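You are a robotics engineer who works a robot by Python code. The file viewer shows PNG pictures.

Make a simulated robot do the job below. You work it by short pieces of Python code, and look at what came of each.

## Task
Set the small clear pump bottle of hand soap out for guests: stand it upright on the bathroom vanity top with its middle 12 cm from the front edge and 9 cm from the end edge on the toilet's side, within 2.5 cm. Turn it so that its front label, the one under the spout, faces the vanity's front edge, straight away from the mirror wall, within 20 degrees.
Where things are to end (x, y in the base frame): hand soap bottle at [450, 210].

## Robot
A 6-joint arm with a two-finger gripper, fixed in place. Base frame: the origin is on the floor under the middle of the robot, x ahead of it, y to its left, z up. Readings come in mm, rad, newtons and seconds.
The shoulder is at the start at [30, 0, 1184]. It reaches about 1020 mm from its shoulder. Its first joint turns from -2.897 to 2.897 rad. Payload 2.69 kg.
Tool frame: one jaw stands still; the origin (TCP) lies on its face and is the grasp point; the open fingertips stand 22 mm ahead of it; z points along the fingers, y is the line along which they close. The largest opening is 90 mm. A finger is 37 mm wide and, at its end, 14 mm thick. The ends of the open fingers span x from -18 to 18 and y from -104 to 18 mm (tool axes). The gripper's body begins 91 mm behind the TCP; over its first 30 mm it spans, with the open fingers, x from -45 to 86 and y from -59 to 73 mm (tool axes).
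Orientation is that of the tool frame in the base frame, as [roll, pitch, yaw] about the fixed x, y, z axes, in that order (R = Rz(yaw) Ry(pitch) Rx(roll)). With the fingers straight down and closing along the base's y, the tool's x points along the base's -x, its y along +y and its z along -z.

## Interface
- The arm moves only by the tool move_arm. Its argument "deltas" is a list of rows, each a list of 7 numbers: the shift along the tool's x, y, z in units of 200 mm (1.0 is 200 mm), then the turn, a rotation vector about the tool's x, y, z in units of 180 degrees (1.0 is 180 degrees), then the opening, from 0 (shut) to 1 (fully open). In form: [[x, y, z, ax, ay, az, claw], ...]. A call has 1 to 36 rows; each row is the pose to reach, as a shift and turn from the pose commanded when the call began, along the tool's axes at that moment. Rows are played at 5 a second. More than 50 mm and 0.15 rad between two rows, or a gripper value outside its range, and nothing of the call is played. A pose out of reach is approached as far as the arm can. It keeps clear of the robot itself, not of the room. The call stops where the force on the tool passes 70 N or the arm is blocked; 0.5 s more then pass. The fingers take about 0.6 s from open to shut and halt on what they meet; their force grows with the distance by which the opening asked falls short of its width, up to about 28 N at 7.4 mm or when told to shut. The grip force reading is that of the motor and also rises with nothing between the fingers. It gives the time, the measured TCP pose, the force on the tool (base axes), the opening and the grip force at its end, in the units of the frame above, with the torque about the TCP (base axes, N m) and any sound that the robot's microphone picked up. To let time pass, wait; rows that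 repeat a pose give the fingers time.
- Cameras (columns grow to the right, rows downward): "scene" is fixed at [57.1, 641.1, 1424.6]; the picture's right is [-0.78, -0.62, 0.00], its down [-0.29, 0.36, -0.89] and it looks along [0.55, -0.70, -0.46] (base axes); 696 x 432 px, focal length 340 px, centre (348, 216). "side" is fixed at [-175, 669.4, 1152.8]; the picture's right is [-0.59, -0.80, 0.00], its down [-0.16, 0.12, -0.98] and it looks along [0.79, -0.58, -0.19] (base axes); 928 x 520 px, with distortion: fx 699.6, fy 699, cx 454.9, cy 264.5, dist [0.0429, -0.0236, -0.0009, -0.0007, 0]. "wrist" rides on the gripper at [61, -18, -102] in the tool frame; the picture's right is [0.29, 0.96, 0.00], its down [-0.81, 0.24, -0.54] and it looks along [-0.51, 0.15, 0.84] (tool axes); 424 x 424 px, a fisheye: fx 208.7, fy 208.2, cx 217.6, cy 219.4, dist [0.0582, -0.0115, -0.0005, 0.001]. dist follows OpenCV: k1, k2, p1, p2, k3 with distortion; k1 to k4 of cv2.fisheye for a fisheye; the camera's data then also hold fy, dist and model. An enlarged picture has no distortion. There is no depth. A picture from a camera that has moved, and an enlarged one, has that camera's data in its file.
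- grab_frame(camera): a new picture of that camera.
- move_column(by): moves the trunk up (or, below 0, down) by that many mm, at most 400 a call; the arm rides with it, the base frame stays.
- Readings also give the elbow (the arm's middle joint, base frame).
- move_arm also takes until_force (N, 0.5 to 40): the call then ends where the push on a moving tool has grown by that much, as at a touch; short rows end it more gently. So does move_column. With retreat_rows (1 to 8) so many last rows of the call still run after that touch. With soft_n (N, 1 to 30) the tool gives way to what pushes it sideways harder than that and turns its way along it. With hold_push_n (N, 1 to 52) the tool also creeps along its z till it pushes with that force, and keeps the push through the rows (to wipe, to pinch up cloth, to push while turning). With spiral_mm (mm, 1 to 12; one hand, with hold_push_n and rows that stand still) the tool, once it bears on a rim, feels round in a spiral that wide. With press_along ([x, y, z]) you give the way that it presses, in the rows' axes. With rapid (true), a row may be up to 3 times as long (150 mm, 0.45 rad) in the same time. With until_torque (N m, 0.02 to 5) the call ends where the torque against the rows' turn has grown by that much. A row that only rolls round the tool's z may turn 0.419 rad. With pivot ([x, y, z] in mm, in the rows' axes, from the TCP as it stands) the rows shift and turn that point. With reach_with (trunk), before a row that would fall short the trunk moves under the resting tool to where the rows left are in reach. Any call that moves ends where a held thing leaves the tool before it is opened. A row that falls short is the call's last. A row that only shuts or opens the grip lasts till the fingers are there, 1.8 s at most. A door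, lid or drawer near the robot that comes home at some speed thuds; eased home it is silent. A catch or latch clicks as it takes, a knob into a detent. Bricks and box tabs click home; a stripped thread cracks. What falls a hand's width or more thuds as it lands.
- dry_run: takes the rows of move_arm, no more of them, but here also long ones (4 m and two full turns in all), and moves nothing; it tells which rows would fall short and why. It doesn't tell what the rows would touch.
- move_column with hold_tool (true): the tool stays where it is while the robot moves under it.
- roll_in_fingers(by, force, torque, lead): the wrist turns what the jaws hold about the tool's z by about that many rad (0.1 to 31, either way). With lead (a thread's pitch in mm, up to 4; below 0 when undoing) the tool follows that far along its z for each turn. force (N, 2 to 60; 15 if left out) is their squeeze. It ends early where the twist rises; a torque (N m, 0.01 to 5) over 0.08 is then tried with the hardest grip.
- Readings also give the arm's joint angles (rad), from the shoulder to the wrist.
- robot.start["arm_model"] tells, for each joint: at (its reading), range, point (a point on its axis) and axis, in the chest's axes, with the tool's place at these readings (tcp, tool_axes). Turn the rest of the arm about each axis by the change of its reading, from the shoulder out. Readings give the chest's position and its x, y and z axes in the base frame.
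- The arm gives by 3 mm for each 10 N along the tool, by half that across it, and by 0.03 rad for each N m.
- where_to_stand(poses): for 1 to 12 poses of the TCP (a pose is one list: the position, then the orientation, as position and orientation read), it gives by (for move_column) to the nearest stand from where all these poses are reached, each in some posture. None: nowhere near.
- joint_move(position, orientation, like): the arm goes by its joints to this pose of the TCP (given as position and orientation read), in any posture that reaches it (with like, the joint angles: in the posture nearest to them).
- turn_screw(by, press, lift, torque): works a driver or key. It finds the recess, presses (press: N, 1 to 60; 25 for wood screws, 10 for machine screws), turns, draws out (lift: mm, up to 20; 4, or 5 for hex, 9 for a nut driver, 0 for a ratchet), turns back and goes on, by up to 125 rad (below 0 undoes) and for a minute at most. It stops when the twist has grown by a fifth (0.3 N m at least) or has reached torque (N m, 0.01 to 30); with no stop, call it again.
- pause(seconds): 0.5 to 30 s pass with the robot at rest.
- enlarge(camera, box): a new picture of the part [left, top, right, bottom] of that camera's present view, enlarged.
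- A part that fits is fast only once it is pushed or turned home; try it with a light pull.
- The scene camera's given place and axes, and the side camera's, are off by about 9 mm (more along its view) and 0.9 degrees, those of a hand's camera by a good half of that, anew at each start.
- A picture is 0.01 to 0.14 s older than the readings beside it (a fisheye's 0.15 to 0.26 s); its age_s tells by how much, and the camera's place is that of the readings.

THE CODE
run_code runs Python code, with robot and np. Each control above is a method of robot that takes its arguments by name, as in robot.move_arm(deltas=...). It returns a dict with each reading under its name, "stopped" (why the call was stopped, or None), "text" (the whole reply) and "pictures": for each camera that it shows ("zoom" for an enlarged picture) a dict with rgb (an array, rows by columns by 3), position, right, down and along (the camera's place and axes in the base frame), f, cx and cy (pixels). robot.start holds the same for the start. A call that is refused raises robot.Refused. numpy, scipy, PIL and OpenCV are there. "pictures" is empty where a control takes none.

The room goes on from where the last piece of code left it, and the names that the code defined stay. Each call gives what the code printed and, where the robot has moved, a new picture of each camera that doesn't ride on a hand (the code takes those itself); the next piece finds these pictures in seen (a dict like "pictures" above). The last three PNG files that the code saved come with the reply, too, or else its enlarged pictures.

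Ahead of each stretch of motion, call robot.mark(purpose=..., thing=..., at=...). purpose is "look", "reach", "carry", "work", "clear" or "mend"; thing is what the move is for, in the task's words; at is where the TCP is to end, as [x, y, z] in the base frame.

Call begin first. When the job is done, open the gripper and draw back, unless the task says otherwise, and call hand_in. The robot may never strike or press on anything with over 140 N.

Request:
begin()

```text
The code runs in /workdir/runs/start0.
time_s: 0.0
position: [340.7, 394.8, 1162.4]
orientation: [-3.139, -0.004, -3.141]
force: [-0.6, 0.2, -0.2]
torque: [-0.02, -0.03, 0.01]
opening: 89.9
finger_force: 0.1
joint angles: [-0.904, 0.3, 0.0, 1.808, 0.0, 1.033, 0.906]
elbow: [126.8, 125.6, 1557.6]
trunk travel left (down, up): [-253.0, 287.0]
chest position: [2.6, 2.2, 1183.1]
chest axes: [[1.0, -0.0002, -0.0018], [0.0002, 1.0, -0.0018], [0.0018, 0.0018, 1.0]]
at 0 s; pictures: scene, side
```

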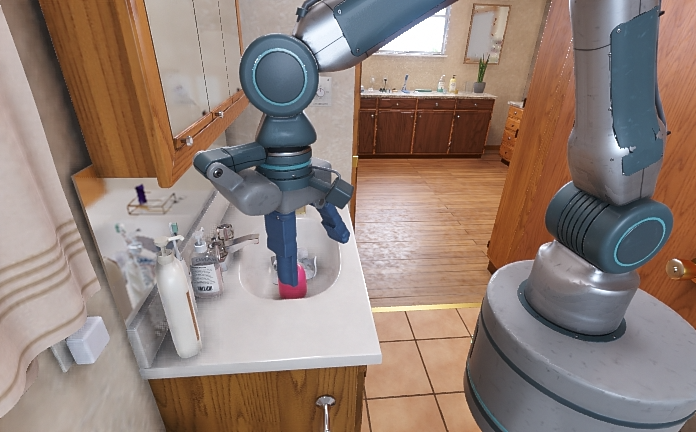

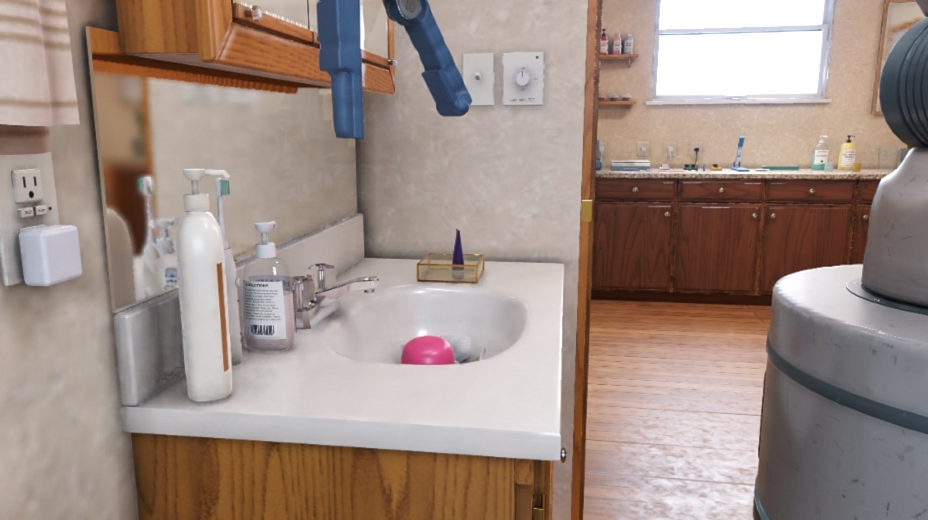

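```python
from PIL import Image
import cv2, json
print(robot.start.keys())
print(robot.start["arm_model"])
for k,p in robot.start["pictures"].items():
    print(k,{a:(b if a!='rgb' else b.shape) for a,b in p.items()})
w=robot.grab_frame(camera="wrist")
pw0=w["pictures"]["wrist"]
print({a:(b if a!='rgb' else b.shape) for a,b in pw0.items()})
Image.fromarray(pw0["rgb"]).resize((848,848),Image.LANCZOS).save("w0.png")
z1=robot.enlarge(camera="side",box=[160,150,400,410])["pictures"]["zoom"]
z2=robot.enlarge(camera="scene",box=[140,200,290,370])["pictures"]["zoom"]
for z in (z1,z2): print({a:(b if a!='rgb' else b.shape) for a,b in z.items()})
Image.fromarray(z1["rgb"]).save("z1.png");Image.fromarray(z2["rgb"]).save("z2.png")
```

```text
dict_keys(['stopped', 'text', 'time_s', 'position', 'orientation', 'force', 'torque', 'opening', 'finger_force', 'joint angles', 'elbow', 'trunk travel left (down, up)', 'chest position', 'chest axes', 'pictures', 'arm_model'])
{'at': [-0.90478, 0.30002, 0.0, 1.80799, -0.00035, 1.03236, 0.90513], 'range': [[-2.86234, 2.86234], [-1.46608, 2.05949], [0.0, 0.0], [0.03491, 2.56563], [-2.86234, 2.86234], [-2.00713, 2.00713], [-3.00197, 3.00197]], 'point': [[28.2, -1.8, -172.4], [27.9, -2.1, 0.7], [49.9, 26.0, 117.1], [124.6, 121.2, 376.9], [200.7, 218.1, 349.9], [336.1, 390.3, 220.1], [336.3, 390.5, 150.1]], 'axis': [[0.0018, 0.0018, -1.0], [-0.7863, 0.6178, -0.0003], [0.0, 0.0, 0.0], [-0.7863, 0.6178, -0.0003], [0.5317, 0.6764, -0.5096], [-0.7864, 0.6177, -0.0006], [0.0027, 0.0025, -1.0]], 'slides': [False, False, False, False, False, False, False], 'tcp': [336.7, 390.9, -17.9], 'tool_axes': [[-1.0, 0.0002, -0.0027], [0.0002, 1.0, 0.0025], [0.0027, 0.0025, -1.0]]}
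scene {'position': array([  57.1,  641.1, 1424.6]), 'right': array([-0.7825, -0.6226,  0.    ]), 'down': array([-0.2851,  0.3583, -0.889 ]), 'along': array([ 0.5535, -0.6956, -0.4579]), 'f': 339.6, 'cx': 348.0, 'cy': 216.0, 'age_s': 0.059, 'rgb': (432, 696, 3)}
wrist {'position': array([ 281.1,  376.9, 1264.3]), 'right': array([-0.2884,  0.9575, -0.0011]), 'down': array([0.8091, 0.2443, 0.5346]), 'along': array([ 0.5121,  0.1533, -0.8451]), 'f': 208.7, 'cx': 217.6, 'cy': 219.4, 'fy': 208.2, 'dist': array([ 0.0582, -0.0115, -0.0005,  0.001 ]), 'model': 'fisheye', 'age_s': 0.212, 'rgb': (424, 424, 3)}
side {'position': array([-175. ,  669.4, 1152.8]), 'right': array([-0.5945, -0.8041,  0.    ]), 'down': array([-0.1565,  0.1157, -0.9809]), 'along': array([ 0.7887, -0.5832, -0.1946]), 'f': 699.6, 'cx': 454.9, 'cy': 264.5, 'fy': 699.0, 'dist': array([ 0.0429, -0.0236, -0.0009, -0.0007,  0.    ]), 'model': 'radial', 'age_s': 0.079, 'rgb': (520, 928, 3)}
{'position': array([ 281.1,  376.9, 1264.3]), 'right': array([-0.2884,  0.9575, -0.0011]), 'down': array([0.8091, 0.2443, 0.5346]), 'along': array([ 0.5121,  0.1533, -0.8451]), 'f': 208.7, 'cx': 217.6, 'cy': 219.4, 'fy': 208.2, 'dist': array([ 0.0582, -0.0115, -0.0005,  0.001 ]), 'model': 'fisheye', 'age_s': 0.212, 'rgb': (424, 424, 3)}
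{'position': array([-175. ,  669.4, 1152.8]), 'right': array([-0.5945, -0.8041,  0.    ]), 'down': array([-0.1565,  0.1157, -0.9809]), 'along': array([ 0.7887, -0.5832, -0.1946]), 'f': 1396.2, 'cx': 810.5, 'cy': 228.1, 'age_s': 0.079, 'rgb': (518, 928, 3)}
{'position': array([  57.1,  641.1, 1424.6]), 'right': array([-0.7825, -0.6226,  0.    ]), 'down': array([-0.2851,  0.3583, -0.889 ]), 'along': array([ 0.5535, -0.6956, -0.4579]), 'f': 863.1, 'cx': 686.0, 'cy': 40.7, 'age_s': 0.059, 'rgb': (432, 696, 3)}
at 0 s; pictures: w0.png, z1.png, z2.png
```

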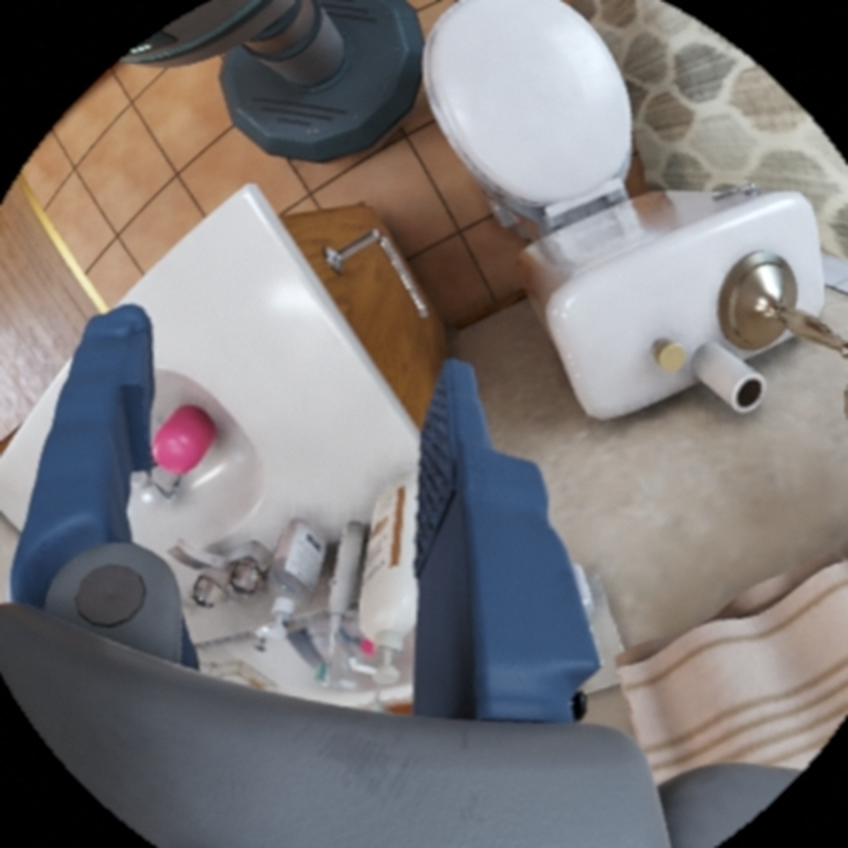

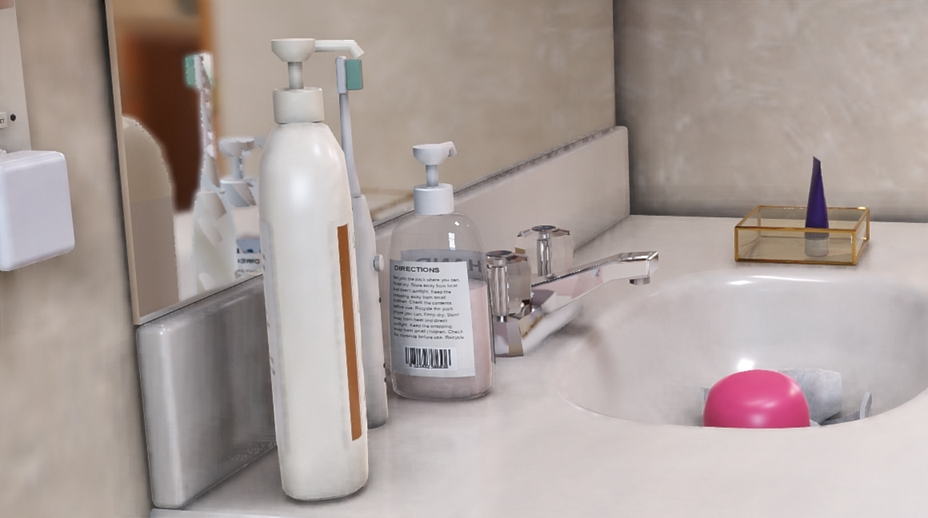

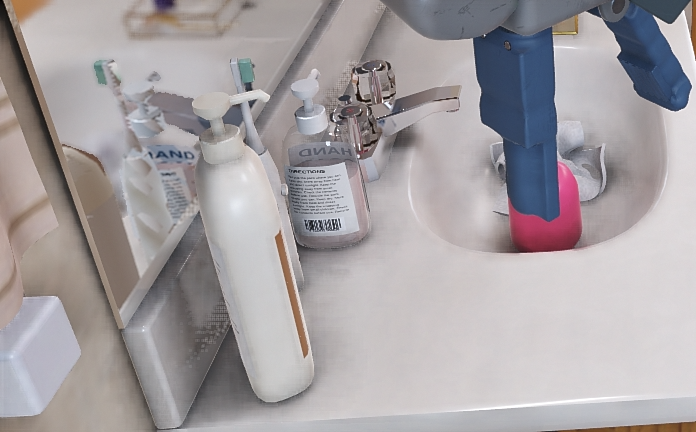

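```python
def zoom(cam,box,name):
    z=robot.enlarge(camera=cam,box=box)["pictures"]["zoom"]
    Image.fromarray(z["rgb"]).save(name+".png")
    print(name,{a:(b if a!='rgb' else b.shape) for a,b in z.items()})
    return z
zs=zoom("side",[220,210,320,360],"zs")
zc=zoom("scene",[175,220,245,305],"zc")
zw=zoom("wrist",[110,240,220,350],"zw")
```

```text
zs {'position': array([-175. ,  669.4, 1152.8]), 'right': array([-0.5945, -0.8041,  0.    ]), 'down': array([-0.1565,  0.1157, -0.9809]), 'along': array([ 0.7887, -0.5832, -0.1946]), 'f': 2420.7, 'cx': 1100.9, 'cy': 188.2, 'age_s': 0.079, 'rgb': (518, 928, 3)}
zc {'position': array([  57.1,  641.1, 1424.6]), 'right': array([-0.7825, -0.6226,  0.    ]), 'down': array([-0.2851,  0.3583, -0.889 ]), 'along': array([ 0.5535, -0.6956, -0.4579]), 'f': 1726.2, 'cx': 1049.4, 'cy': -20.3, 'age_s': 0.059, 'rgb': (432, 696, 3)}
zw {'position': array([ 281.1,  376.9, 1264.3]), 'right': array([-0.2884,  0.9575, -0.0011]), 'down': array([0.8091, 0.2443, 0.5346]), 'along': array([ 0.5121,  0.1533, -0.8451]), 'f': 627.6, 'cx': 407.7, 'cy': -62.6, 'age_s': 0.212, 'rgb': (424, 424, 3)}
at 0 s; pictures: zs.png, zc.png, zw.png
```

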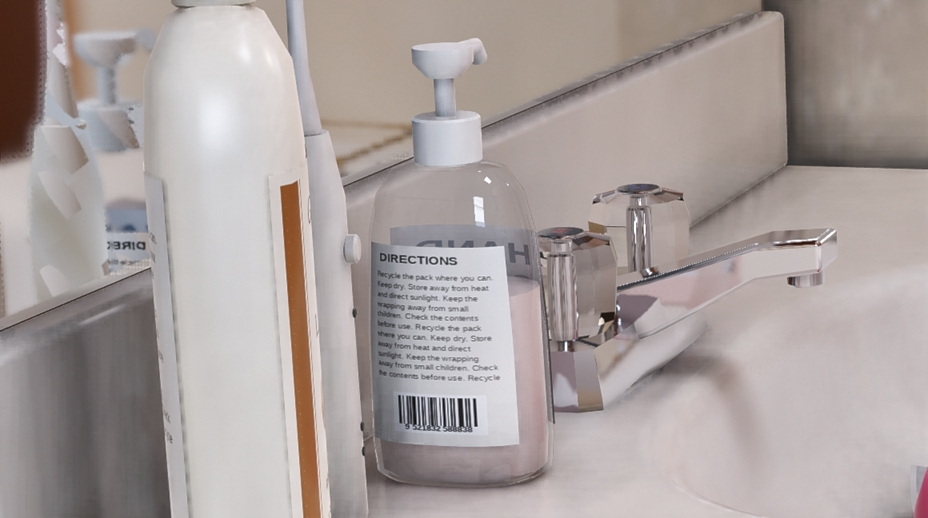

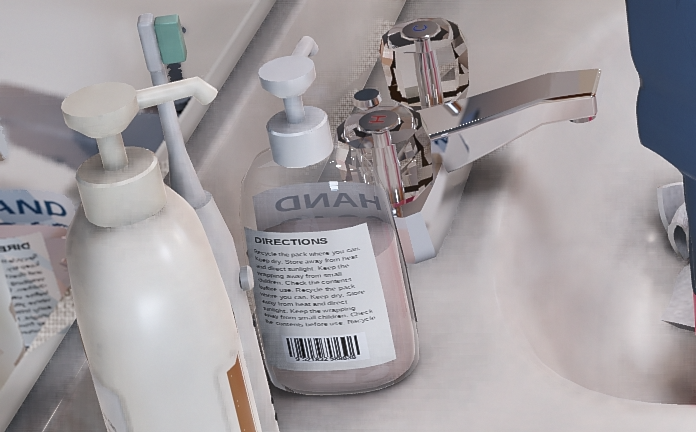

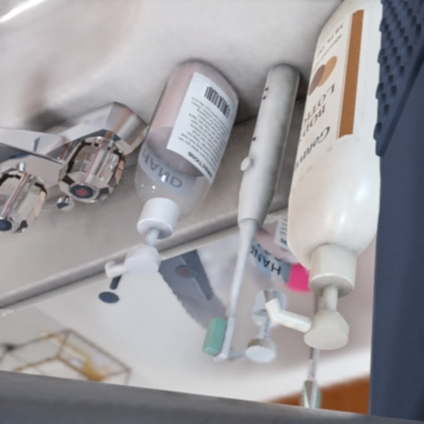

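```python
def ray(p,u,v):
    if 'dist' in p:
        K=np.array([[p['f'],0,p['cx']],[0,p['fy'],p['cy']],[0,0,1]])
        pt=np.array([[[u,v]]],float)
        if p['model']=='fisheye': x,y=cv2.fisheye.undistortPoints(pt,K,np.array(p['dist']).reshape(4,1))[0,0]
        else: x,y=cv2.undistortPoints(pt,K,np.array(p['dist']))[0,0]
    else: x,y=(u-p['cx'])/p['f'],(v-p['cy'])/p['f']
    d=x*p['right']+y*p['down']+p['along']
    return np.array(p['position'],float),d/np.linalg.norm(d)
def proj(p,X):
    X=np.atleast_2d(X)-p['position']
    c=np.stack([X@p['right'],X@p['down'],X@p['along']],1)
    if 'dist' in p:
        K=np.array([[p['f'],0,p['cx']],[0,p['fy'],p['cy']],[0,0,1]])
        if p['model']=='fisheye': return cv2.fisheye.projectPoints(c.reshape(-1,1,3),np.zeros(3),np.zeros(3),K,np.array(p['dist']).reshape(4,1))[0].reshape(-1,2)
        return cv2.projectPoints(c,np.zeros(3),np.zeros(3),K,np.array(p['dist']))[0].reshape(-1,2)
    return np.stack([p['cx']+p['f']*c[:,0]/c[:,2],p['cy']+p['f']*c[:,1]/c[:,2]],1)
def tri(*obs):
    A=np.zeros((3,3));b=np.zeros(3);rs=[]
    for p,u,v in obs:
        o,d=ray(p,u,v);M=np.eye(3)-np.outer(d,d);A+=M;b+=M@o;rs.append((o,M))
    X=np.linalg.solve(A,b)
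    return X.round(1),[round(float(np.linalg.norm(M@(X-o))),1) for o,M in rs]
def onz(p,u,v,z):
    o,d=ray(p,u,v);return (o+d*(z-o[2])/d[2]).round(1)
S0=robot.start['pictures']['side'];C0=robot.start['pictures']['scene']
print('head top',tri((zs,441,46),(zc,286,68),(zw,141,268)))
print('collar top',tri((zs,446,116),(zc,297,118),(zw,156,223)))
print('spout tip',tri((zs,478,44),(zc,308,41),(zw,110,268)))
print('lotion head',tri((z1,293,41),(zc,99,98),(zw,327,335)))
print('lotion spout tip',tri((z1,358,47),(zc,208,90),(zw,272,306)))
print('brush top',tri((z1,341,58),(zc,146,17),(zw,224,358)))
print('hot knob',tri((zs,561,232),(zc,378,122),(zw,84,191)))
print('cold knob',tri((zs,638,188),(zc,420,29),(zw,3,224)))
print('corner front',tri((S0,560,435),(C0,381,355),(pw0,125,93)))
```

```text
head top (array([ 750.9,  319.4, 1021.5]), [7.2, 8.7, 6.2])
collar top (array([747. , 320. , 993.6]), [6.8, 11.7, 9.2])
spout tip (array([ 768.8,  297.2, 1018. ]), [7.5, 10.6, 8.3])
lotion head (array([ 638.3,  437.5, 1102.7]), [5.3, 9.3, 7.9])
lotion spout tip (array([ 624.8,  405.6, 1098.1]), [5.6, 8.5, 6.8])
brush top (array([ 713. ,  387.9, 1087.6]), [6.3, 9.5, 7.8])
hot knob (array([830.5, 239.7, 921.9]), [9.3, 10.3, 6.9])
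cold knob (array([902.1, 167.6, 922.4]), [9.7, 10.1, 8.1])
corner front (array([308.8, 192.8, 837.1]), [12.9, 13.2, 0.5])
at 0 s; pictures: none, as the robot has not moved
```

```python
zg1=zoom("side",[290,0,490,150],"zg1")
zg2=zoom("scene",[180,110,370,300],"zg2")
zg3=zoom("side",[60,0,420,140],"zg3")
```

```text
zg1 {'position': array([-175. ,  669.4, 1152.8]), 'right': array([-0.5945, -0.8041,  0.    ]), 'down': array([-0.1565,  0.1157, -0.9809]), 'along': array([ 0.7887, -0.5832, -0.1946]), 'f': 2436.7, 'cx': 688.8, 'cy': 915.7, 'age_s': 0.079, 'rgb': (518, 928, 3)}
zg2 {'position': array([  57.1,  641.1, 1424.6]), 'right': array([-0.7825, -0.6226,  0.    ]), 'down': array([-0.2851,  0.3583, -0.889 ]), 'along': array([ 0.5535, -0.6956, -0.4579]), 'f': 772.3, 'cx': 514.0, 'cy': 241.0, 'age_s': 0.059, 'rgb': (432, 696, 3)}
zg3 {'position': array([-175. ,  669.4, 1152.8]), 'right': array([-0.5945, -0.8041,  0.    ]), 'down': array([-0.1565,  0.1157, -0.9809]), 'along': array([ 0.7887, -0.5832, -0.1946]), 'f': 1828.6, 'cx': 1018.3, 'cy': 692.1, 'age_s': 0.079, 'rgb': (518, 928, 3)}
at 0 s; pictures: zg1.png, zg2.png, zg3.png
```

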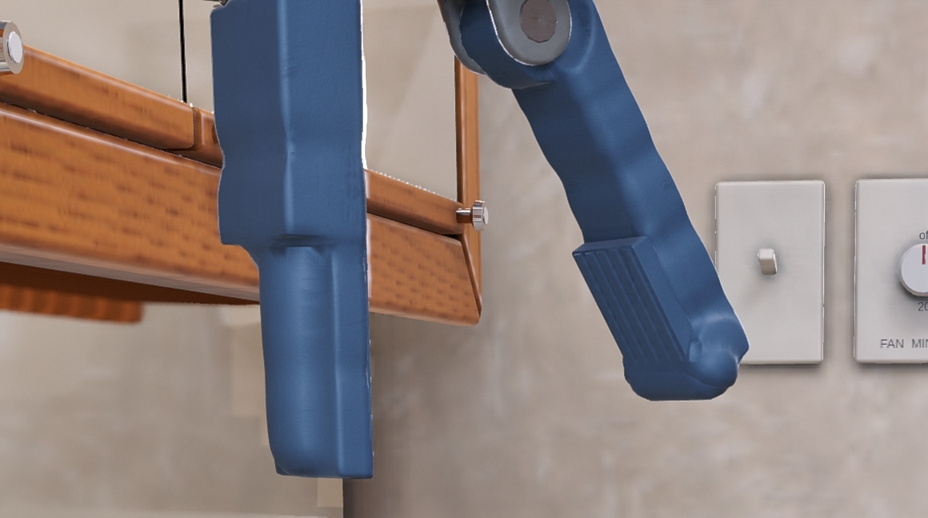

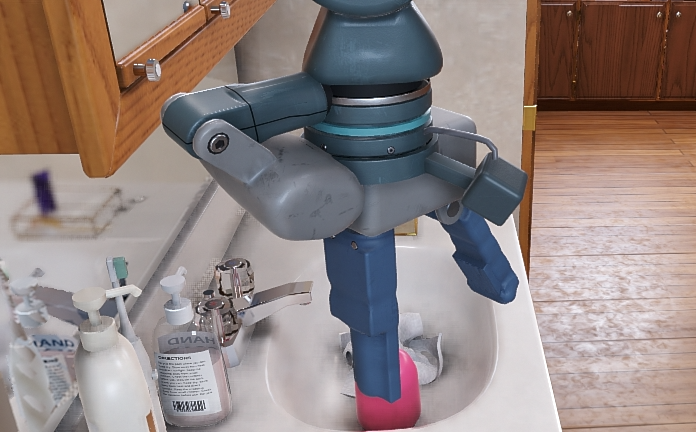

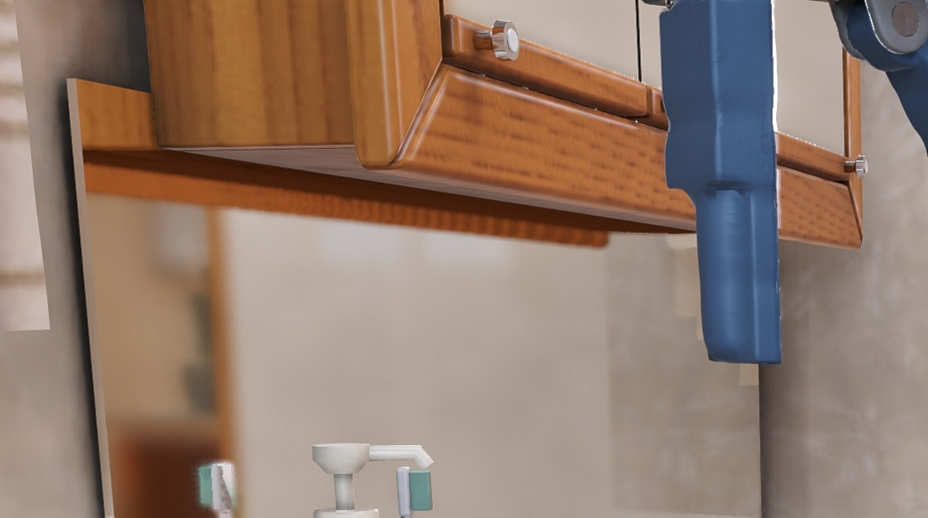

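```python
zs2=zoom("side",[100,200,600,480],"zs2")
zc2=zoom("scene",[110,200,410,390],"zc2")
zw2=zoom("wrist",[60,70,230,240],"zw2")
Image.fromarray(zw2['rgb']).resize((848,848),Image.LANCZOS).save("zw2.png")
```

```text
zs2 {'position': array([-175. ,  669.4, 1152.8]), 'right': array([-0.5945, -0.8041,  0.    ]), 'down': array([-0.1565,  0.1157, -0.9809]), 'along': array([ 0.7887, -0.5832, -0.1946]), 'f': 1299.0, 'cx': 655.5, 'cy': 119.5, 'age_s': 0.079, 'rgb': (518, 928, 3)}
zc2 {'position': array([  57.1,  641.1, 1424.6]), 'right': array([-0.7825, -0.6226,  0.    ]), 'down': array([-0.2851,  0.3583, -0.889 ]), 'along': array([ 0.5535, -0.6956, -0.4579]), 'f': 772.3, 'cx': 548.1, 'cy': 36.4, 'age_s': 0.059, 'rgb': (432, 696, 3)}
zw2 {'position': array([ 281.1,  376.9, 1264.3]), 'right': array([-0.2884,  0.9575, -0.0011]), 'down': array([0.8091, 0.2443, 0.5346]), 'along': array([ 0.5121,  0.1533, -0.8451]), 'f': 357.3, 'cx': 398.9, 'cy': 380.3, 'age_s': 0.212, 'rgb': (424, 424, 3)}
at 0 s; pictures: zs2.png, zc2.png, zw2.png
```

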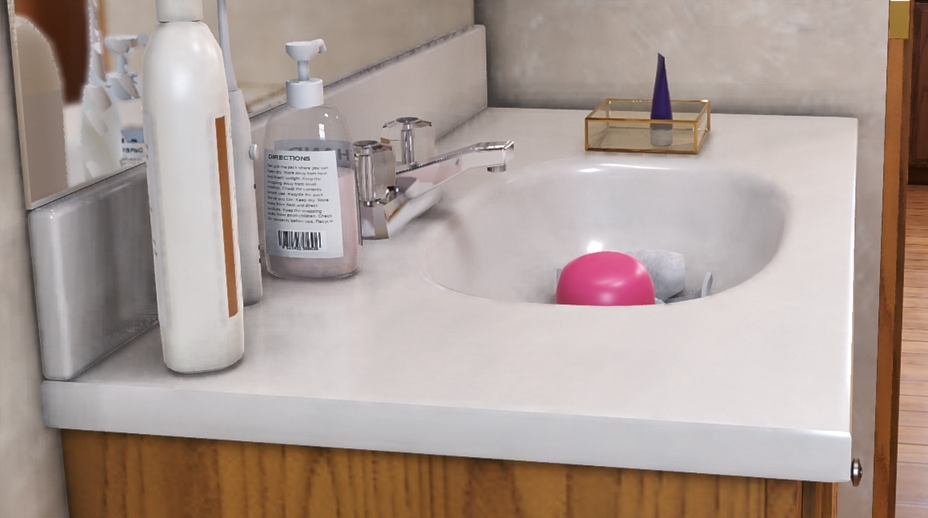

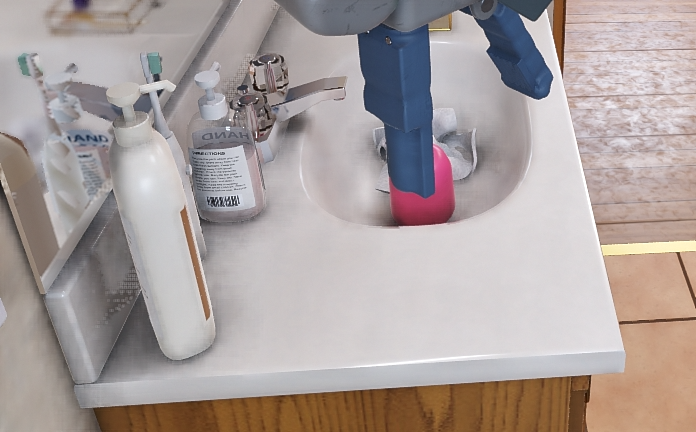

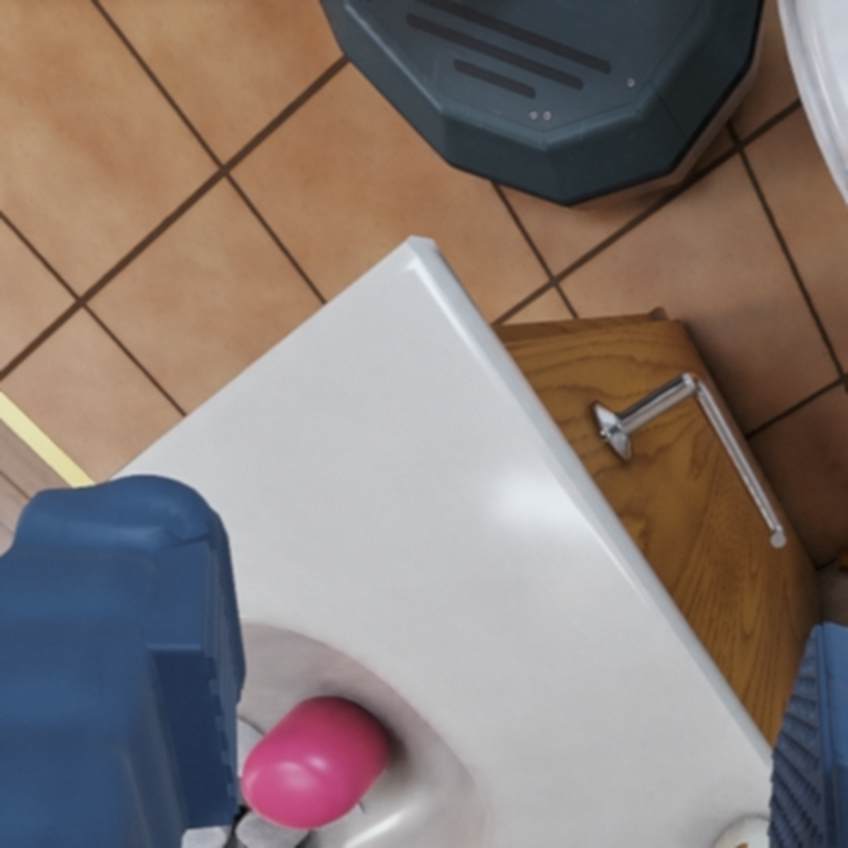

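```python
for uv in [(112,86),(41,151),(277,141)]:
    X=onz(zw2,*uv,0);print(X,proj(C0,X))
zc3=zoom("scene",[300,290,500,430],"zc3")
zs3=zoom("side",[560,0,928,320],"zs3")
zc4=zoom("scene",[300,0,530,170],"zc4")
from scipy.spatial.transform import Rotation as Rot
def RT(r): return Rot.from_euler('xyz',r['orientation']).as_matrix(),np.array(r['position'],float)
R0,P0=RT(robot.start)
for t in [(18,0,22),(-18,0,22),(10,0,22),(-10,0,22),(10,14,22),(-10,14,22)]:
    X=P0+R0@np.array(t);print(t,proj(zg1,X).round(),proj(zg2,X).round(),(proj(pw0,X)*2).round())
```

```text
[ 357.1 -427.     0. ] [[441.58124492 389.62086805]]
[ 581.2 -648.3    0. ] [[420.50040874 336.94531528]]
[353.2  22.7   0. ] [[389.77447786 477.70180967]]
zc3 {'position': array([  57.1,  641.1, 1424.6]), 'right': array([-0.7825, -0.6226,  0.    ]), 'down': array([-0.2851,  0.3583, -0.889 ]), 'along': array([ 0.5535, -0.6956, -0.4579]), 'f': 1048.1, 'cx': 187.5, 'cy': -228.3, 'age_s': 0.059, 'rgb': (432, 696, 3)}
zs3 {'position': array([-175. ,  669.4, 1152.8]), 'right': array([-0.5945, -0.8041,  0.    ]), 'down': array([-0.1565,  0.1157, -0.9809]), 'along': array([ 0.7887, -0.5832, -0.1946]), 'f': 1139.5, 'cx': 155.7, 'cy': 427.9, 'age_s': 0.079, 'rgb': (518, 928, 3)}
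zc4 {'position': array([  57.1,  641.1, 1424.6]), 'right': array([-0.7825, -0.6226,  0.    ]), 'down': array([-0.2851,  0.3583, -0.889 ]), 'along': array([ 0.5535, -0.6956, -0.4579]), 'f': 863.1, 'cx': 177.7, 'cy': 548.9, 'age_s': 0.059, 'rgb': (432, 696, 3)}
(18, 0, 22) [[360. 487.]] [[420. 394.]] [[452. 349.]]
(-18, 0, 22) [[286. 485.]] [[378. 370.]] [[421. 441.]]
(10, 0, 22) [[343. 487.]] [[411. 388.]] [[444. 371.]]
(-10, 0, 22) [[302. 486.]] [[387. 375.]] [[427. 422.]]
(10, 14, 22) [[288. 488.]] [[393. 400.]] [[485. 383.]]
(-10, 14, 22) [[248. 487.]] [[369. 387.]] [[466. 432.]]
at 0 s; pictures: zc3.png, zs3.png, zc4.png
```

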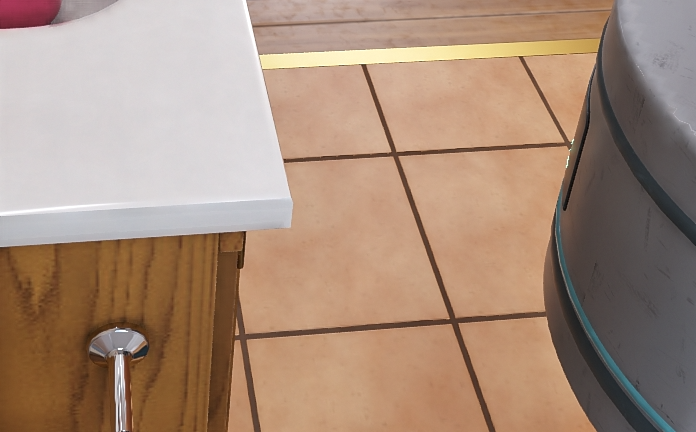

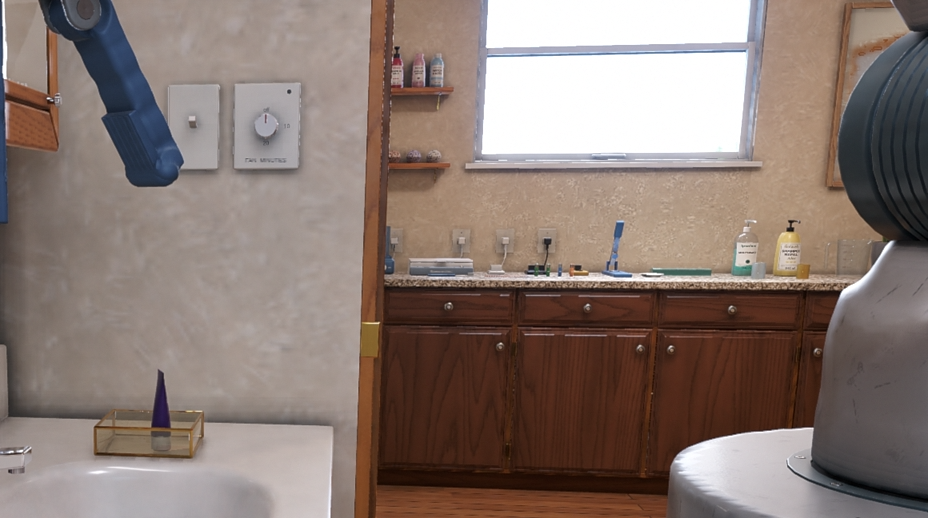

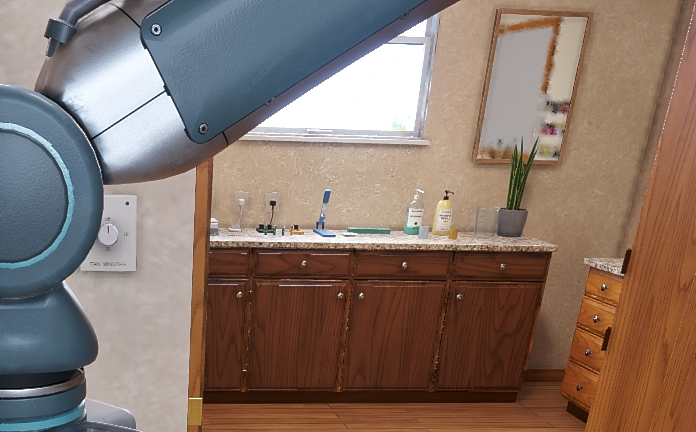

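```python
from scipy.optimize import least_squares
for z in (S0,z1,zs,zg1,zg3,zs2,zs3): z['cam']='side'
for z in (C0,z2,zc,zg2,zc2,zc3,zc4): z['cam']='scene'
for z in (pw0,zw,zw2): z['cam']='wrist'
PTS={
'head':[(zs,441,46),(zc,286,68),(zw,141,268)],
'collar':[(zs,446,116),(zc,297,120),(zw,155,227)],
'spout':[(zs,478,44),(zc,308,41),(zw,110,268)],
'lhead':[(z1,293,41),(zc,99,98),(zw,327,335)],
'lspout':[(z1,358,47),(zc,208,90),(zw,272,306)],
'brush':[(z1,341,58),(zc,146,17),(zw,224,358)],
'hot':[(zs,561,232),(zc,378,122),(zw,84,191)],
'cold':[(zs,638,188),(zc,420,29),(zw,3,224)],
'cornerT':[(zs2,850,432),(zc3,291,199),(zw2,205.5,118.5)],
'cornerB':[(zs2,850,483),(zc3,291,227),(zw2,217,119.5)],
'backT':[(zs2,42,381),(zc2,74,385)],
'backB':[(zs2,46,427),(zc2,80,408)],
'tile1':[(zc3,453,320),(zw2,112,86)],
'tile2':[(zc3,394,153),(zw2,41,151)],
'tip':[(zg1,372,476),(zg2,401,399),(pw0,223.5,179.5)],
'fanknob':[(zs3,265,124),(zc4,107,234)],
'fandot':[(zs3,289,91),(zc4,127,203)],
'fanBR':[(zs3,299,168),(zc4,136,270)],
'k1':[(zs3,588,308),(zc4,304,263)],
'k2':[(zs3,733,310),(zc4,404,265)],
'k3':[(zs3,670,350),(zc4,361,295)],
'k4':[(zs3,499,346),(zc4,240,294)],
'ypump':[(zs3,791,221),(zc4,447,191)],
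'sill':[(zs3,762,162),(zc4,430,140)],
'hinge':[(zs3,378,323),(zc4,202,398)],
'cabknob':[(zg3,511,40),(zg2,157,70)],
'cabcorner':[(zg3,378,167),(zg2,98,176)],
'faucet':[(zs,805,284),(zc,583,120)],
}
CAMS=['side','scene','wrist']
def corr(p,par):
    i=CAMS.index(p['cam']);d=par[6*i:6*i+6]
    A=np.stack([p['right'],p['down'],p['along']],1)
    U,_,Vt=np.linalg.svd(A);A=U@Vt
    A2=A@Rot.from_rotvec(d[3:]).as_matrix()
    q={k:v for k,v in p.items()}
    q['position']=p['position']+A@d[:3];q['right'],q['down'],q['along']=A2.T
    return q
def BA(extra=None):
    names=list(PTS)
    X0=np.array([tri(*PTS[n])[0] for n in names])
    def res(x):
        par=x[:18];X=dict(zip(names,x[18:].reshape(-1,3)));r=[];cache={}
        for n in names:
            for p,u,v in PTS[n]:
                if id(p) not in cache: cache[id(p)]=corr(p,par)
                s=1.2+p['f']/2000
                r+=list((proj(cache[id(p)],X[n])[0]-[u,v])/s)
        for i,(st,sr) in enumerate([(6,.009),(6,.009),(3,.005)]):
            r+=list(par[6*i:6*i+3]/np.array([st,st,st*1.6]))+list(par[6*i+3:6*i+6]/sr)
        r+=[X['tile1'][2]/3,X['tile2'][2]/3,(X['cornerT'][2]-X['backT'][2])/1.5,(X['cornerB'][2]-X['backB'][2])/1.5,(X['hot'][2]-X['cold'][2])/1]
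        r+=list((X['cornerT']-X['cornerB'])[:2]/1.5)+list((X['head']-X['collar'])[:2]/1)
        t=R0.T@(X['tip']-P0);r+=[t[1]/1.5,(t[2]-22)/1.5,(t[0]-13)/5]
        if extra: r+=extra(X)
        return np.array(r)
    s=least_squares(res,np.r_[np.zeros(18),X0.ravel()],loss='soft_l1',x_scale='jac')
    print('cost',s.cost,len(s.fun),'max',np.abs(s.fun).max())
    par=s.x[:18];print(np.c_[par.reshape(3,6)[:,:3].round(1),np.degrees(par.reshape(3,6)[:,3:]).round(2)])
    return par,dict(zip(names,s.x[18:].reshape(-1,3)))
par,XX=BA()
for n,v in XX.items(): print(n,v.round(1))
```

```text
cost 14.544330510798094 164 max 3.6283605837448576
[[-1.    2.4   5.7   0.02 -0.5   0.05]
 [ 4.   -5.5   1.1  -0.06  0.09 -1.87]
 [ 0.1   1.1  -6.   -0.34 -0.03  0.29]]
head [ 753.   319.3 1019.4]
collar [752.8 319.2 990.5]
spout [ 772.7  296.8 1015.5]
lhead [ 640.1  437.9 1100.9]
lspout [ 627.7  405.5 1096.1]
brush [ 714.9  388.3 1086.3]
hot [832.4 239.5 919.6]
cold [905.5 167.1 919.7]
cornerT [306.4 189.6 841.9]
cornerB [305.9 188.6 812.2]
backT [649.1 532.4 841.8]
backB [650.3 533.2 811.8]
tile1 [ 357.8 -424.6   -0. ]
tile2 [ 5.829e+02 -6.487e+02  1.000e-01]
tip [ 327.   395.  1139.9]
fanknob [1005.8 -365.8 1250.4]
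fandot [ 993.7 -396.7 1293.3]
fanBR [ 991.9 -416.  1194.1]
k1 [ 2320.9 -3130.5   759.4]
k2 [ 1973.6 -3506.7   755.1]
k3 [ 2120.8 -3368.1   605. ]
k4 [ 2498.5 -2855.9   621.3]
ypump [ 1983.1 -3898.1  1073.1]
sill [ 2144.  -3957.4  1299.1]
hinge [ 910.2 -493.4  986.8]
cabknob [ 617.   361.5 1270.8]
cabcorner [ 591.4  429.3 1213.7]
faucet [794.4 136.5 888.2]
at 0 s; pictures: none, as the robot has not moved
```

```python
K=lambda p:corr(p,par)
O=XX['cornerT'].copy();ZT=842.
av=np.array([1,-1,0])/2**.5;nv=np.array([1,1,0])/2**.5
def V(X): X=np.array(X)-O;return np.array([X@av,X@nv,X[2]+O[2]]).round(1)
def B(a,n,z): return np.array([O[0],O[1],0])+a*av+n*nv+[0,0,z]
def onpl(p,u,v,X0,nn):
    o,d=ray(p,u,v);return o+d*((np.array(X0)-o)@nn)/(d@nn)
H=XX['head'];print('head',V(H),'spout',V(XX['spout']))
for nm,uv in dict(left=(371,260),right=(546,280),lb=(376,455),rb=(553,455),shL=(378,195),shR=(524,190),colL=(413,140),colR=(482,140),colB=(447,160),headL=(411,50),headR=(472,50)).items():
    print(nm,V(onpl(K(zs),*uv,H,av)))
print('base side',[V(onz(K(zs),*uv,ZT)) for uv in [(385,478),(420,485),(460,488),(500,487),(540,477)]])
print('base scene',[V(onz(K(zc),*uv,ZT)) for uv in [(280,388),(310,395),(350,394),(390,385),(412,370)]])
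for nm,o in dict(labTR=[(zs,504,247),(zc,367,223),(zw,167,148)],labBR=[(zs,519,445),(zc,396,361),(zw,195,72)],labTL=[(zs,372,242),(zc,246,228),(zw,211,181)],bcTL=[(zs,399,395),(zc,286,338),(zw,228,117)],bcTR=[(zs,477,398),(zc,357,335),(zw,204,96)],DIRl=[(zs,380,259),(zc,255,241)],DIRr=[(zs,457,261),(zc,327,240)]).items():
    X,e=tri(*[(K(p),u,v) for p,u,v in o]);print(nm,V(X),e)
print('brush base',V(onz(K(z1),375,427,ZT)),'button',V(tri((K(zs),353,248),(K(zc),246,277),(K(zw),245,164))[0]))
print('lotion base',[V(onz(K(z1),*uv,ZT)) for uv in [(283,490),(322,502),(367,487)]])
print('sink rim',[V(onz(K(zc2),*uv,ZT)) for uv in [(303,190),(340,220),(400,227),(480,215),(520,185),(532,140)]])
for x in (0,15,30):
    print(x,[ (R0.T@(onpl(K(zg2),*uv,P0+R0@[x,0,0],R0[:,0])-P0)).round() for uv in [(217,143),(163,115),(180,95),(290,238),(200,160)]])
print('cam',[ (R0.T@(onpl(K(zg2),*uv,P0+R0@[0,-5,0],R0[:,1])-P0)).round() for uv in [(527,178),(505,226),(465,200),(490,158)]])
```

```text
head [ 224.   407.5 1019.4] spout [ 253.9  405.6 1015.5]
left [224.  443.1 930.9]
right [224.  368.9 925.2]
lb [224.  446.2 848.4]
rb [224.  369.5 852. ]
shL [224.  438.3 957.9]
shR [224.  376.3 961.8]
colL [224.  422.  980.9]
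colR [224.  392.8 981.6]
colB [224.  408.  973.1]
headL [ 224.   420.6 1017.2]
headR [ 224.   395.  1017.7]
base side [array([214.4, 438.1, 842. ]), array([207.9, 420.1, 842. ]), array([206.7, 402.5, 842. ]), array([210.3, 387. , 842. ]), array([225.1, 376. , 842. ])]
base scene [array([211.8, 436.2, 842. ]), array([205.5, 420.1, 842. ]), array([205. , 400.8, 842. ]), array([210.5, 382.9, 842. ]), array([221.4, 374.6, 842. ])]
labTR [209.3 379.6 941.8] [0.1, 0.6, 0.7]
labBR [208.1 377.2 860.6] [0.2, 1.3, 1.2]
labTL [206.6 432.6 941.9] [1.1, 0.9, 1.9]
bcTL [200.7 423.3 881.6] [0.1, 0.3, 0.3]
bcTR [202.2 391.2 881.3] [0.1, 0.5, 0.5]
DIRl [205.  429.9 936.1] [0.0, 0.0]
DIRr [202.7 396.5 936.9] [0.1, 0.1]
brush base [148.6 423.1 842. ] button [158.1 417.2 951. ]
lotion base [array([ 36.9, 425.7, 842. ]), array([ 23.3, 394.1, 842. ]), array([ 48.6, 379.3, 842. ])]
sink rim [array([256.5, 336.6, 842. ]), array([200.4, 286.3, 842. ]), array([184.5, 218.8, 842. ]), array([198.7, 129.9, 842. ]), array([250.1,  80.8, 842. ]), array([342.7,  58.7, 842. ])]
0 [array([  -0.,   82., -152.]), array([  -0.,  102., -169.]), array([  -0.,   94., -175.]), array([ -0.,  52., -97.]), array([  -0.,   90., -147.])]
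15 [array([  15.,   90., -158.]), array([  15.,  109., -174.]), array([  15.,  102., -180.]), array([  15.,   62., -106.]), array([  15.,   98., -153.])]
30 [array([  30.,   98., -164.]), array([  30.,  117., -179.]), array([  30.,  109., -185.]), array([  30.,   72., -114.]), array([  30.,  106., -160.])]
cam [array([  96.,   -5., -137.]), array([  85.,   -5., -110.]), array([  60.,   -5., -116.]), array([  75.,   -5., -141.])]
at 0 s; pictures: none, as the robot has not moved
```

```python
AM=robot.start['arm_model'];CP=np.array(robot.start['chest position']);CA=np.array(robot.start['chest axes']).T
q0=np.array(AM['at'])
def FK(q,pts=False):
    R=np.eye(3);t=np.zeros(3);js=[]
    for i in range(7):
        ax=np.array(AM['axis'][i]);p=np.array(AM['point'][i]);js.append(CP+CA@(R@p+t))
        if i==2: continue
        Ri=Rot.from_rotvec(ax/np.linalg.norm(ax)*(q[i]-q0[i])).as_matrix()
        t=R@(p-Ri@p)+t;R=R@Ri
    Rt=CA@R@np.array(AM['tool_axes']).T;P=CP+CA@(R@np.array(AM['tcp'])+t)
    return (Rt,P,js) if pts else (Rt,P)
def IK(R,P,qi):
    f=lambda x:np.r_[FK(np.insert(x,2,0))[1]-P,300*Rot.from_matrix(R.T@FK(np.insert(x,2,0))[0]).as_rotvec()]
    s=least_squares(f,np.delete(qi,2));return np.insert(s.x,2,0)
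def Rtool(head,tilt):
    h,t=np.radians([head,tilt])
    z=np.array([np.cos(h)*np.cos(t),np.sin(h)*np.cos(t),-np.sin(t)]);y=np.array([-np.sin(h),np.cos(h),0])
    return np.stack([np.cross(y,z),y,z],1)
eul=lambda R:Rot.from_matrix(R).as_euler('xyz').tolist()
print(FK(q0)[1])
np.set_printoptions(suppress=True,precision=3,linewidth=160)
for tilt in (30,35,40):
    Rg=Rtool(43,tilt);Pg=B(202,407,912);Pp=B(192,407,912)-120*Rg[:,2]
    qp=IK(Rg,Pp,np.array([-.3,.6,0,1.8,.5,-.5,0]));qg=IK(Rg,Pg,qp)
    qm=IK(Rtool(0,tilt),B(150,260,950),qg);qf=IK(Rtool(-45,tilt),B(90,142,912),qm)
    print(tilt,qp,qg,qm,qf,sep='\n ')
Rg=Rtool(43,33);Pp=B(192,407,912)-120*Rg[:,2];qp=IK(Rg,Pp,qp)
for s in np.linspace(0,1,11):
    R,P,js=FK(q0+(qp-q0)*s,True);print(round(s,1),V(P),V(P+R@[0,-100,15]),V(P+R@[0,115,-170]),V(js[5]),V(js[3]),R[:,2].round(2))
```

```text
[ 339.34596  393.00044 1163.89032]
30
 [-0.269  0.827  0.     1.966 -0.63  -0.749  0.235]
 [-0.336  1.076  0.     1.57  -0.65  -0.615  0.339]
 [-0.639  0.838  0.     2.084  0.737 -0.877 -0.17 ]
 [-0.902  0.95   0.     1.968  1.808 -1.087 -0.251]
35
 [-0.284  0.786  0.     1.931 -0.708 -0.603  0.333]
 [-0.343  1.055  0.     1.546 -0.748 -0.498  0.441]
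 [-0.625  0.803  0.     2.069  0.776 -0.753 -0.23 ]
 [-0.878  0.908  0.     1.989  1.826 -1.003 -0.29 ]
40
 [-0.3    0.758  0.     1.882 -0.846 -0.462  0.49 ]
 [-0.352  1.041  0.     1.513 -0.911 -0.386  0.609]
 [-0.609  0.775  0.     2.046  0.838 -0.63  -0.311]
 [-0.851  0.868  0.     2.006  1.849 -0.919 -0.338]
0.0 [-120.5  167.1 1163.9] [ -49.9   96.4 1148.8] [-201.9  248.3 1334. ] [-120.5  166.9 1401.9] [ -79.9 -172.6 1559.6] [ 0.  0. -1.]
0.1 [ -79.1  203.6 1135.7] [  -4.9  137.6 1116.6] [-171.3  262.7 1309.2] [ -89.8  177.5 1372. ] [ -71.1 -153.1 1551.2] [ 0.11  0.05 -0.99]
0.2 [ -37.3  235.  1110.3] [  41.2  175.1 1088.8] [-140.8  271.5 1283.7] [ -58.   184.3 1341.9] [ -59.9 -134.6 1541.9] [ 0.21  0.09 -0.97]
0.3 [   3.5  261.4 1087.4] [  86.7  208.4 1064.8] [-110.7  274.7 1257.4] [ -25.5  187.4 1311.7] [ -46.5 -117.4 1531.7] [ 0.31  0.13 -0.94]
0.4 [  42.   282.5 1066.6] [ 129.7  237.5 1044.1] [ -81.3  272.7 1230.4] [   7.1  186.6 1281.6] [ -31.  -101.7 1520.6] [ 0.39  0.18 -0.9 ]
0.5 [  77.1  298.6 1047.6] [ 169.1  262.3 1026.2] [ -52.8  265.6 1203. ] [  39.4  182.  1251.6] [ -13.7  -87.8 1508.7] [ 0.46  0.23 -0.86]
0.6 [ 108.3  309.7 1030.1] [ 203.8  282.5 1010.7] [ -25.4  253.7 1175.4] [  71.   173.7 1221.8] [   5.4  -75.8 1496. ] [ 0.52  0.29 -0.81]
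0.7 [ 135.1  316.  1014.2] [233.2 298.1 997.2] [   0.7  237.6 1148. ] [ 101.4  161.8 1192.3] [  26.   -65.9 1482.5] [ 0.56  0.36 -0.75]
0.8 [157.3 317.4 999.9] [257.1 308.9 985.7] [  25.2  217.5 1121.1] [ 130.2  146.6 1163.3] [  47.8  -58.3 1468.2] [ 0.59  0.43 -0.69]
0.9 [175.  314.2 987.5] [275.5 314.8 976.2] [  47.9  194.1 1095. ] [ 157.   128.2 1134.9] [  70.5  -53.2 1453.2] [ 0.61  0.5  -0.62]
1.0 [188.5 306.4 977.4] [288.9 315.5 969.2] [  68.6  167.9 1069.9] [ 181.5  107.  1107. ] [  93.9  -50.5 1437.6] [ 0.61  0.57 -0.54]
at 0 s; pictures: none, as the robot has not moved
```

```python
TILT=33
Rg=Rtool(44,TILT);Pp=B(192,407,912)-120*Rg[:,2];qp=IK(Rg,Pp,qp)
robot.mark(purpose="reach",thing="hand soap bottle",at=B(202,407,912).round().tolist())
r1=robot.joint_move(position=Pp.tolist(),orientation=eul(Rg),like=qp.tolist())
print(r1['text'],Pp,qp)
pw1=robot.grab_frame(camera="wrist")["pictures"]["wrist"];pw1['cam']='wrist'
Image.fromarray(pw1["rgb"]).resize((848,848),Image.LANCZOS).save("w1.png")
```

```text
time_s: 3.4
position: [657.1, 272.0, 977.5]
orientation: [3.135, 0.991, -2.379]
force: [0.9, -0.2, 0.4]
torque: [0.01, -0.02, -0.02]
opening: 89.9
finger_force: 0.1
joint angles: [-0.269, 0.796, 0.0, 1.95, -0.709, -0.667, 0.305]
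elbow: [334.3, 83.5, 1441.7]
trunk travel left (down, up): [-253.0, 287.0]
chest position: [3.4, 1.8, 1182.6]
chest axes: [[1.0, 0.0, -0.0033], [0.0, 1.0, -0.0009], [0.0033, 0.0009, 1.0]] [657.586 271.715 977.357] [-0.269  0.804  0.     1.938 -0.711 -0.664  0.307]
at 3 s; pictures: scene, side, w1.png
```

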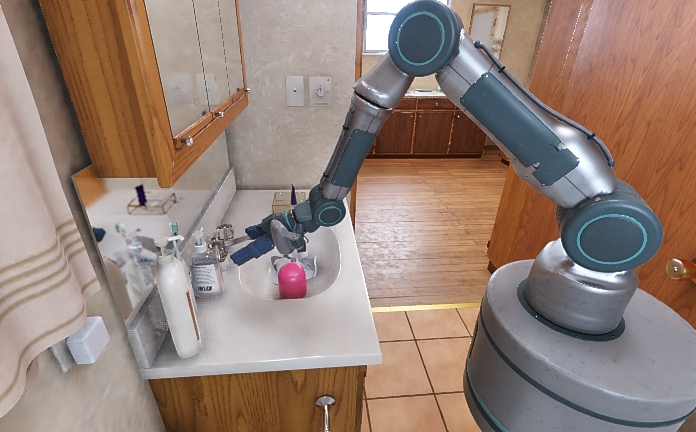

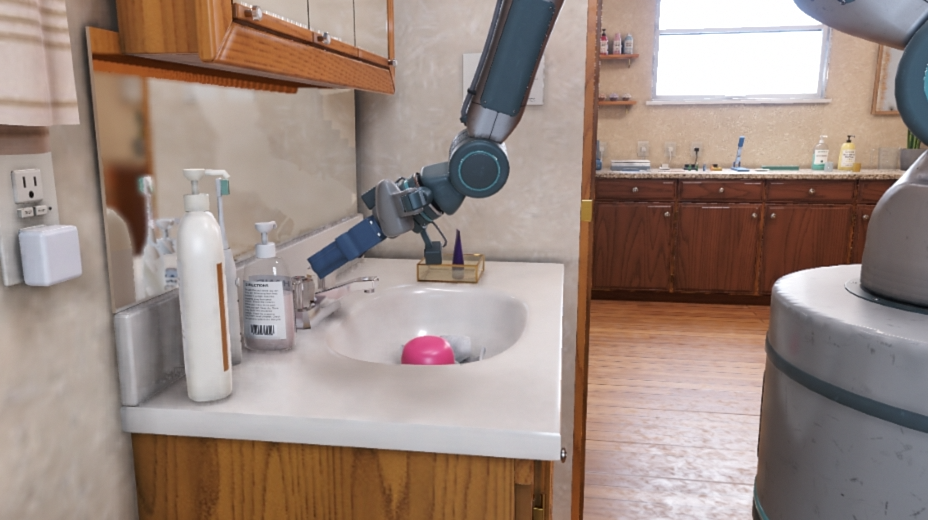

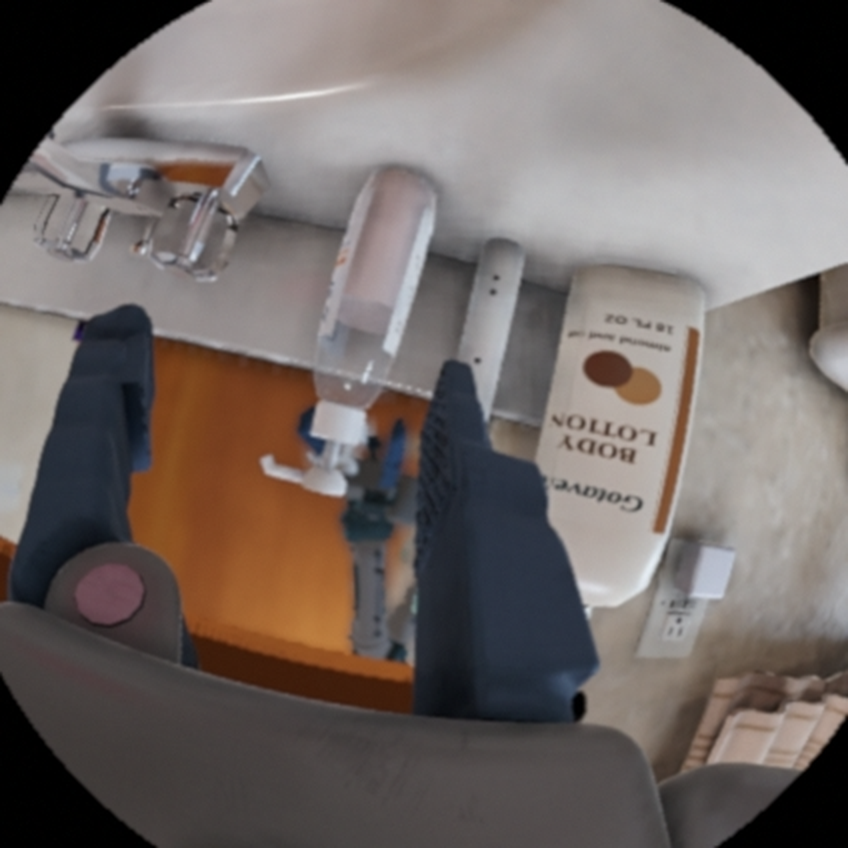

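```python
R1,P1=RT(r1)
zw3=zoom("wrist",[100,70,280,260],"zw3");zw3['cam']='wrist'
Image.fromarray(zw3['rgb']).resize((1272,1272),Image.LANCZOS).save("zw3.png")
zs4=zoom("side",[220,170,460,360],"zs4");zs4['cam']='side'
zc5=zoom("scene",[175,195,325,305],"zc5");zc5['cam']='scene'
for n in ('head','collar','spout','hot'): print(n,proj(K(zw3),XX[n])*3,proj(K(pw1),XX[n])*2)
tp=P1+R1@(R0.T@(XX['tip']-P0));print(proj(K(zs4),tp),proj(K(zc5),tp),proj(K(zw3),tp)*3)
```

```text
zw3 {'position': array([584.6, 175.3, 980.7]), 'right': array([-0.778,  0.581, -0.239]), 'down': array([-0.172,  0.17 ,  0.97 ]), 'along': array([ 0.605,  0.796, -0.032]), 'f': 363.7, 'cx': 281.5, 'cy': 344.9, 'age_s': 0.205, 'rgb': (424, 424, 3)}
zs4 {'position': array([-175. ,  669.4, 1152.8]), 'right': array([-0.595, -0.804,  0.   ]), 'down': array([-0.157,  0.116, -0.981]), 'along': array([ 0.789, -0.583, -0.195]), 'f': 1908.5, 'cx': 775.7, 'cy': 257.7, 'age_s': 0.039, 'rgb': (518, 928, 3)}
zc5 {'position': array([  57.1,  641.1, 1424.6]), 'right': array([-0.782, -0.623,  0.   ]), 'down': array([-0.285,  0.358, -0.889]), 'along': array([ 0.553, -0.696, -0.458]), 'f': 1333.9, 'cx': 732.9, 'cy': 82.5, 'age_s': 0.085, 'rgb': (432, 696, 3)}
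head [[ 566.87  1186.684]] [[331.358 495.511]]
collar [[ 601.187 1048.622]] [[343.369 444.042]]
spout [[ 419.727 1136.286]] [[279.366 475.979]]
hot [[104.88  549.574]] [[191.61  279.409]]
[[409.202 292.472]] [[300.157 269.119]] [[881.102 844.9  ]]
at 3 s; pictures: zw3.png, zs4.png, zc5.png
```

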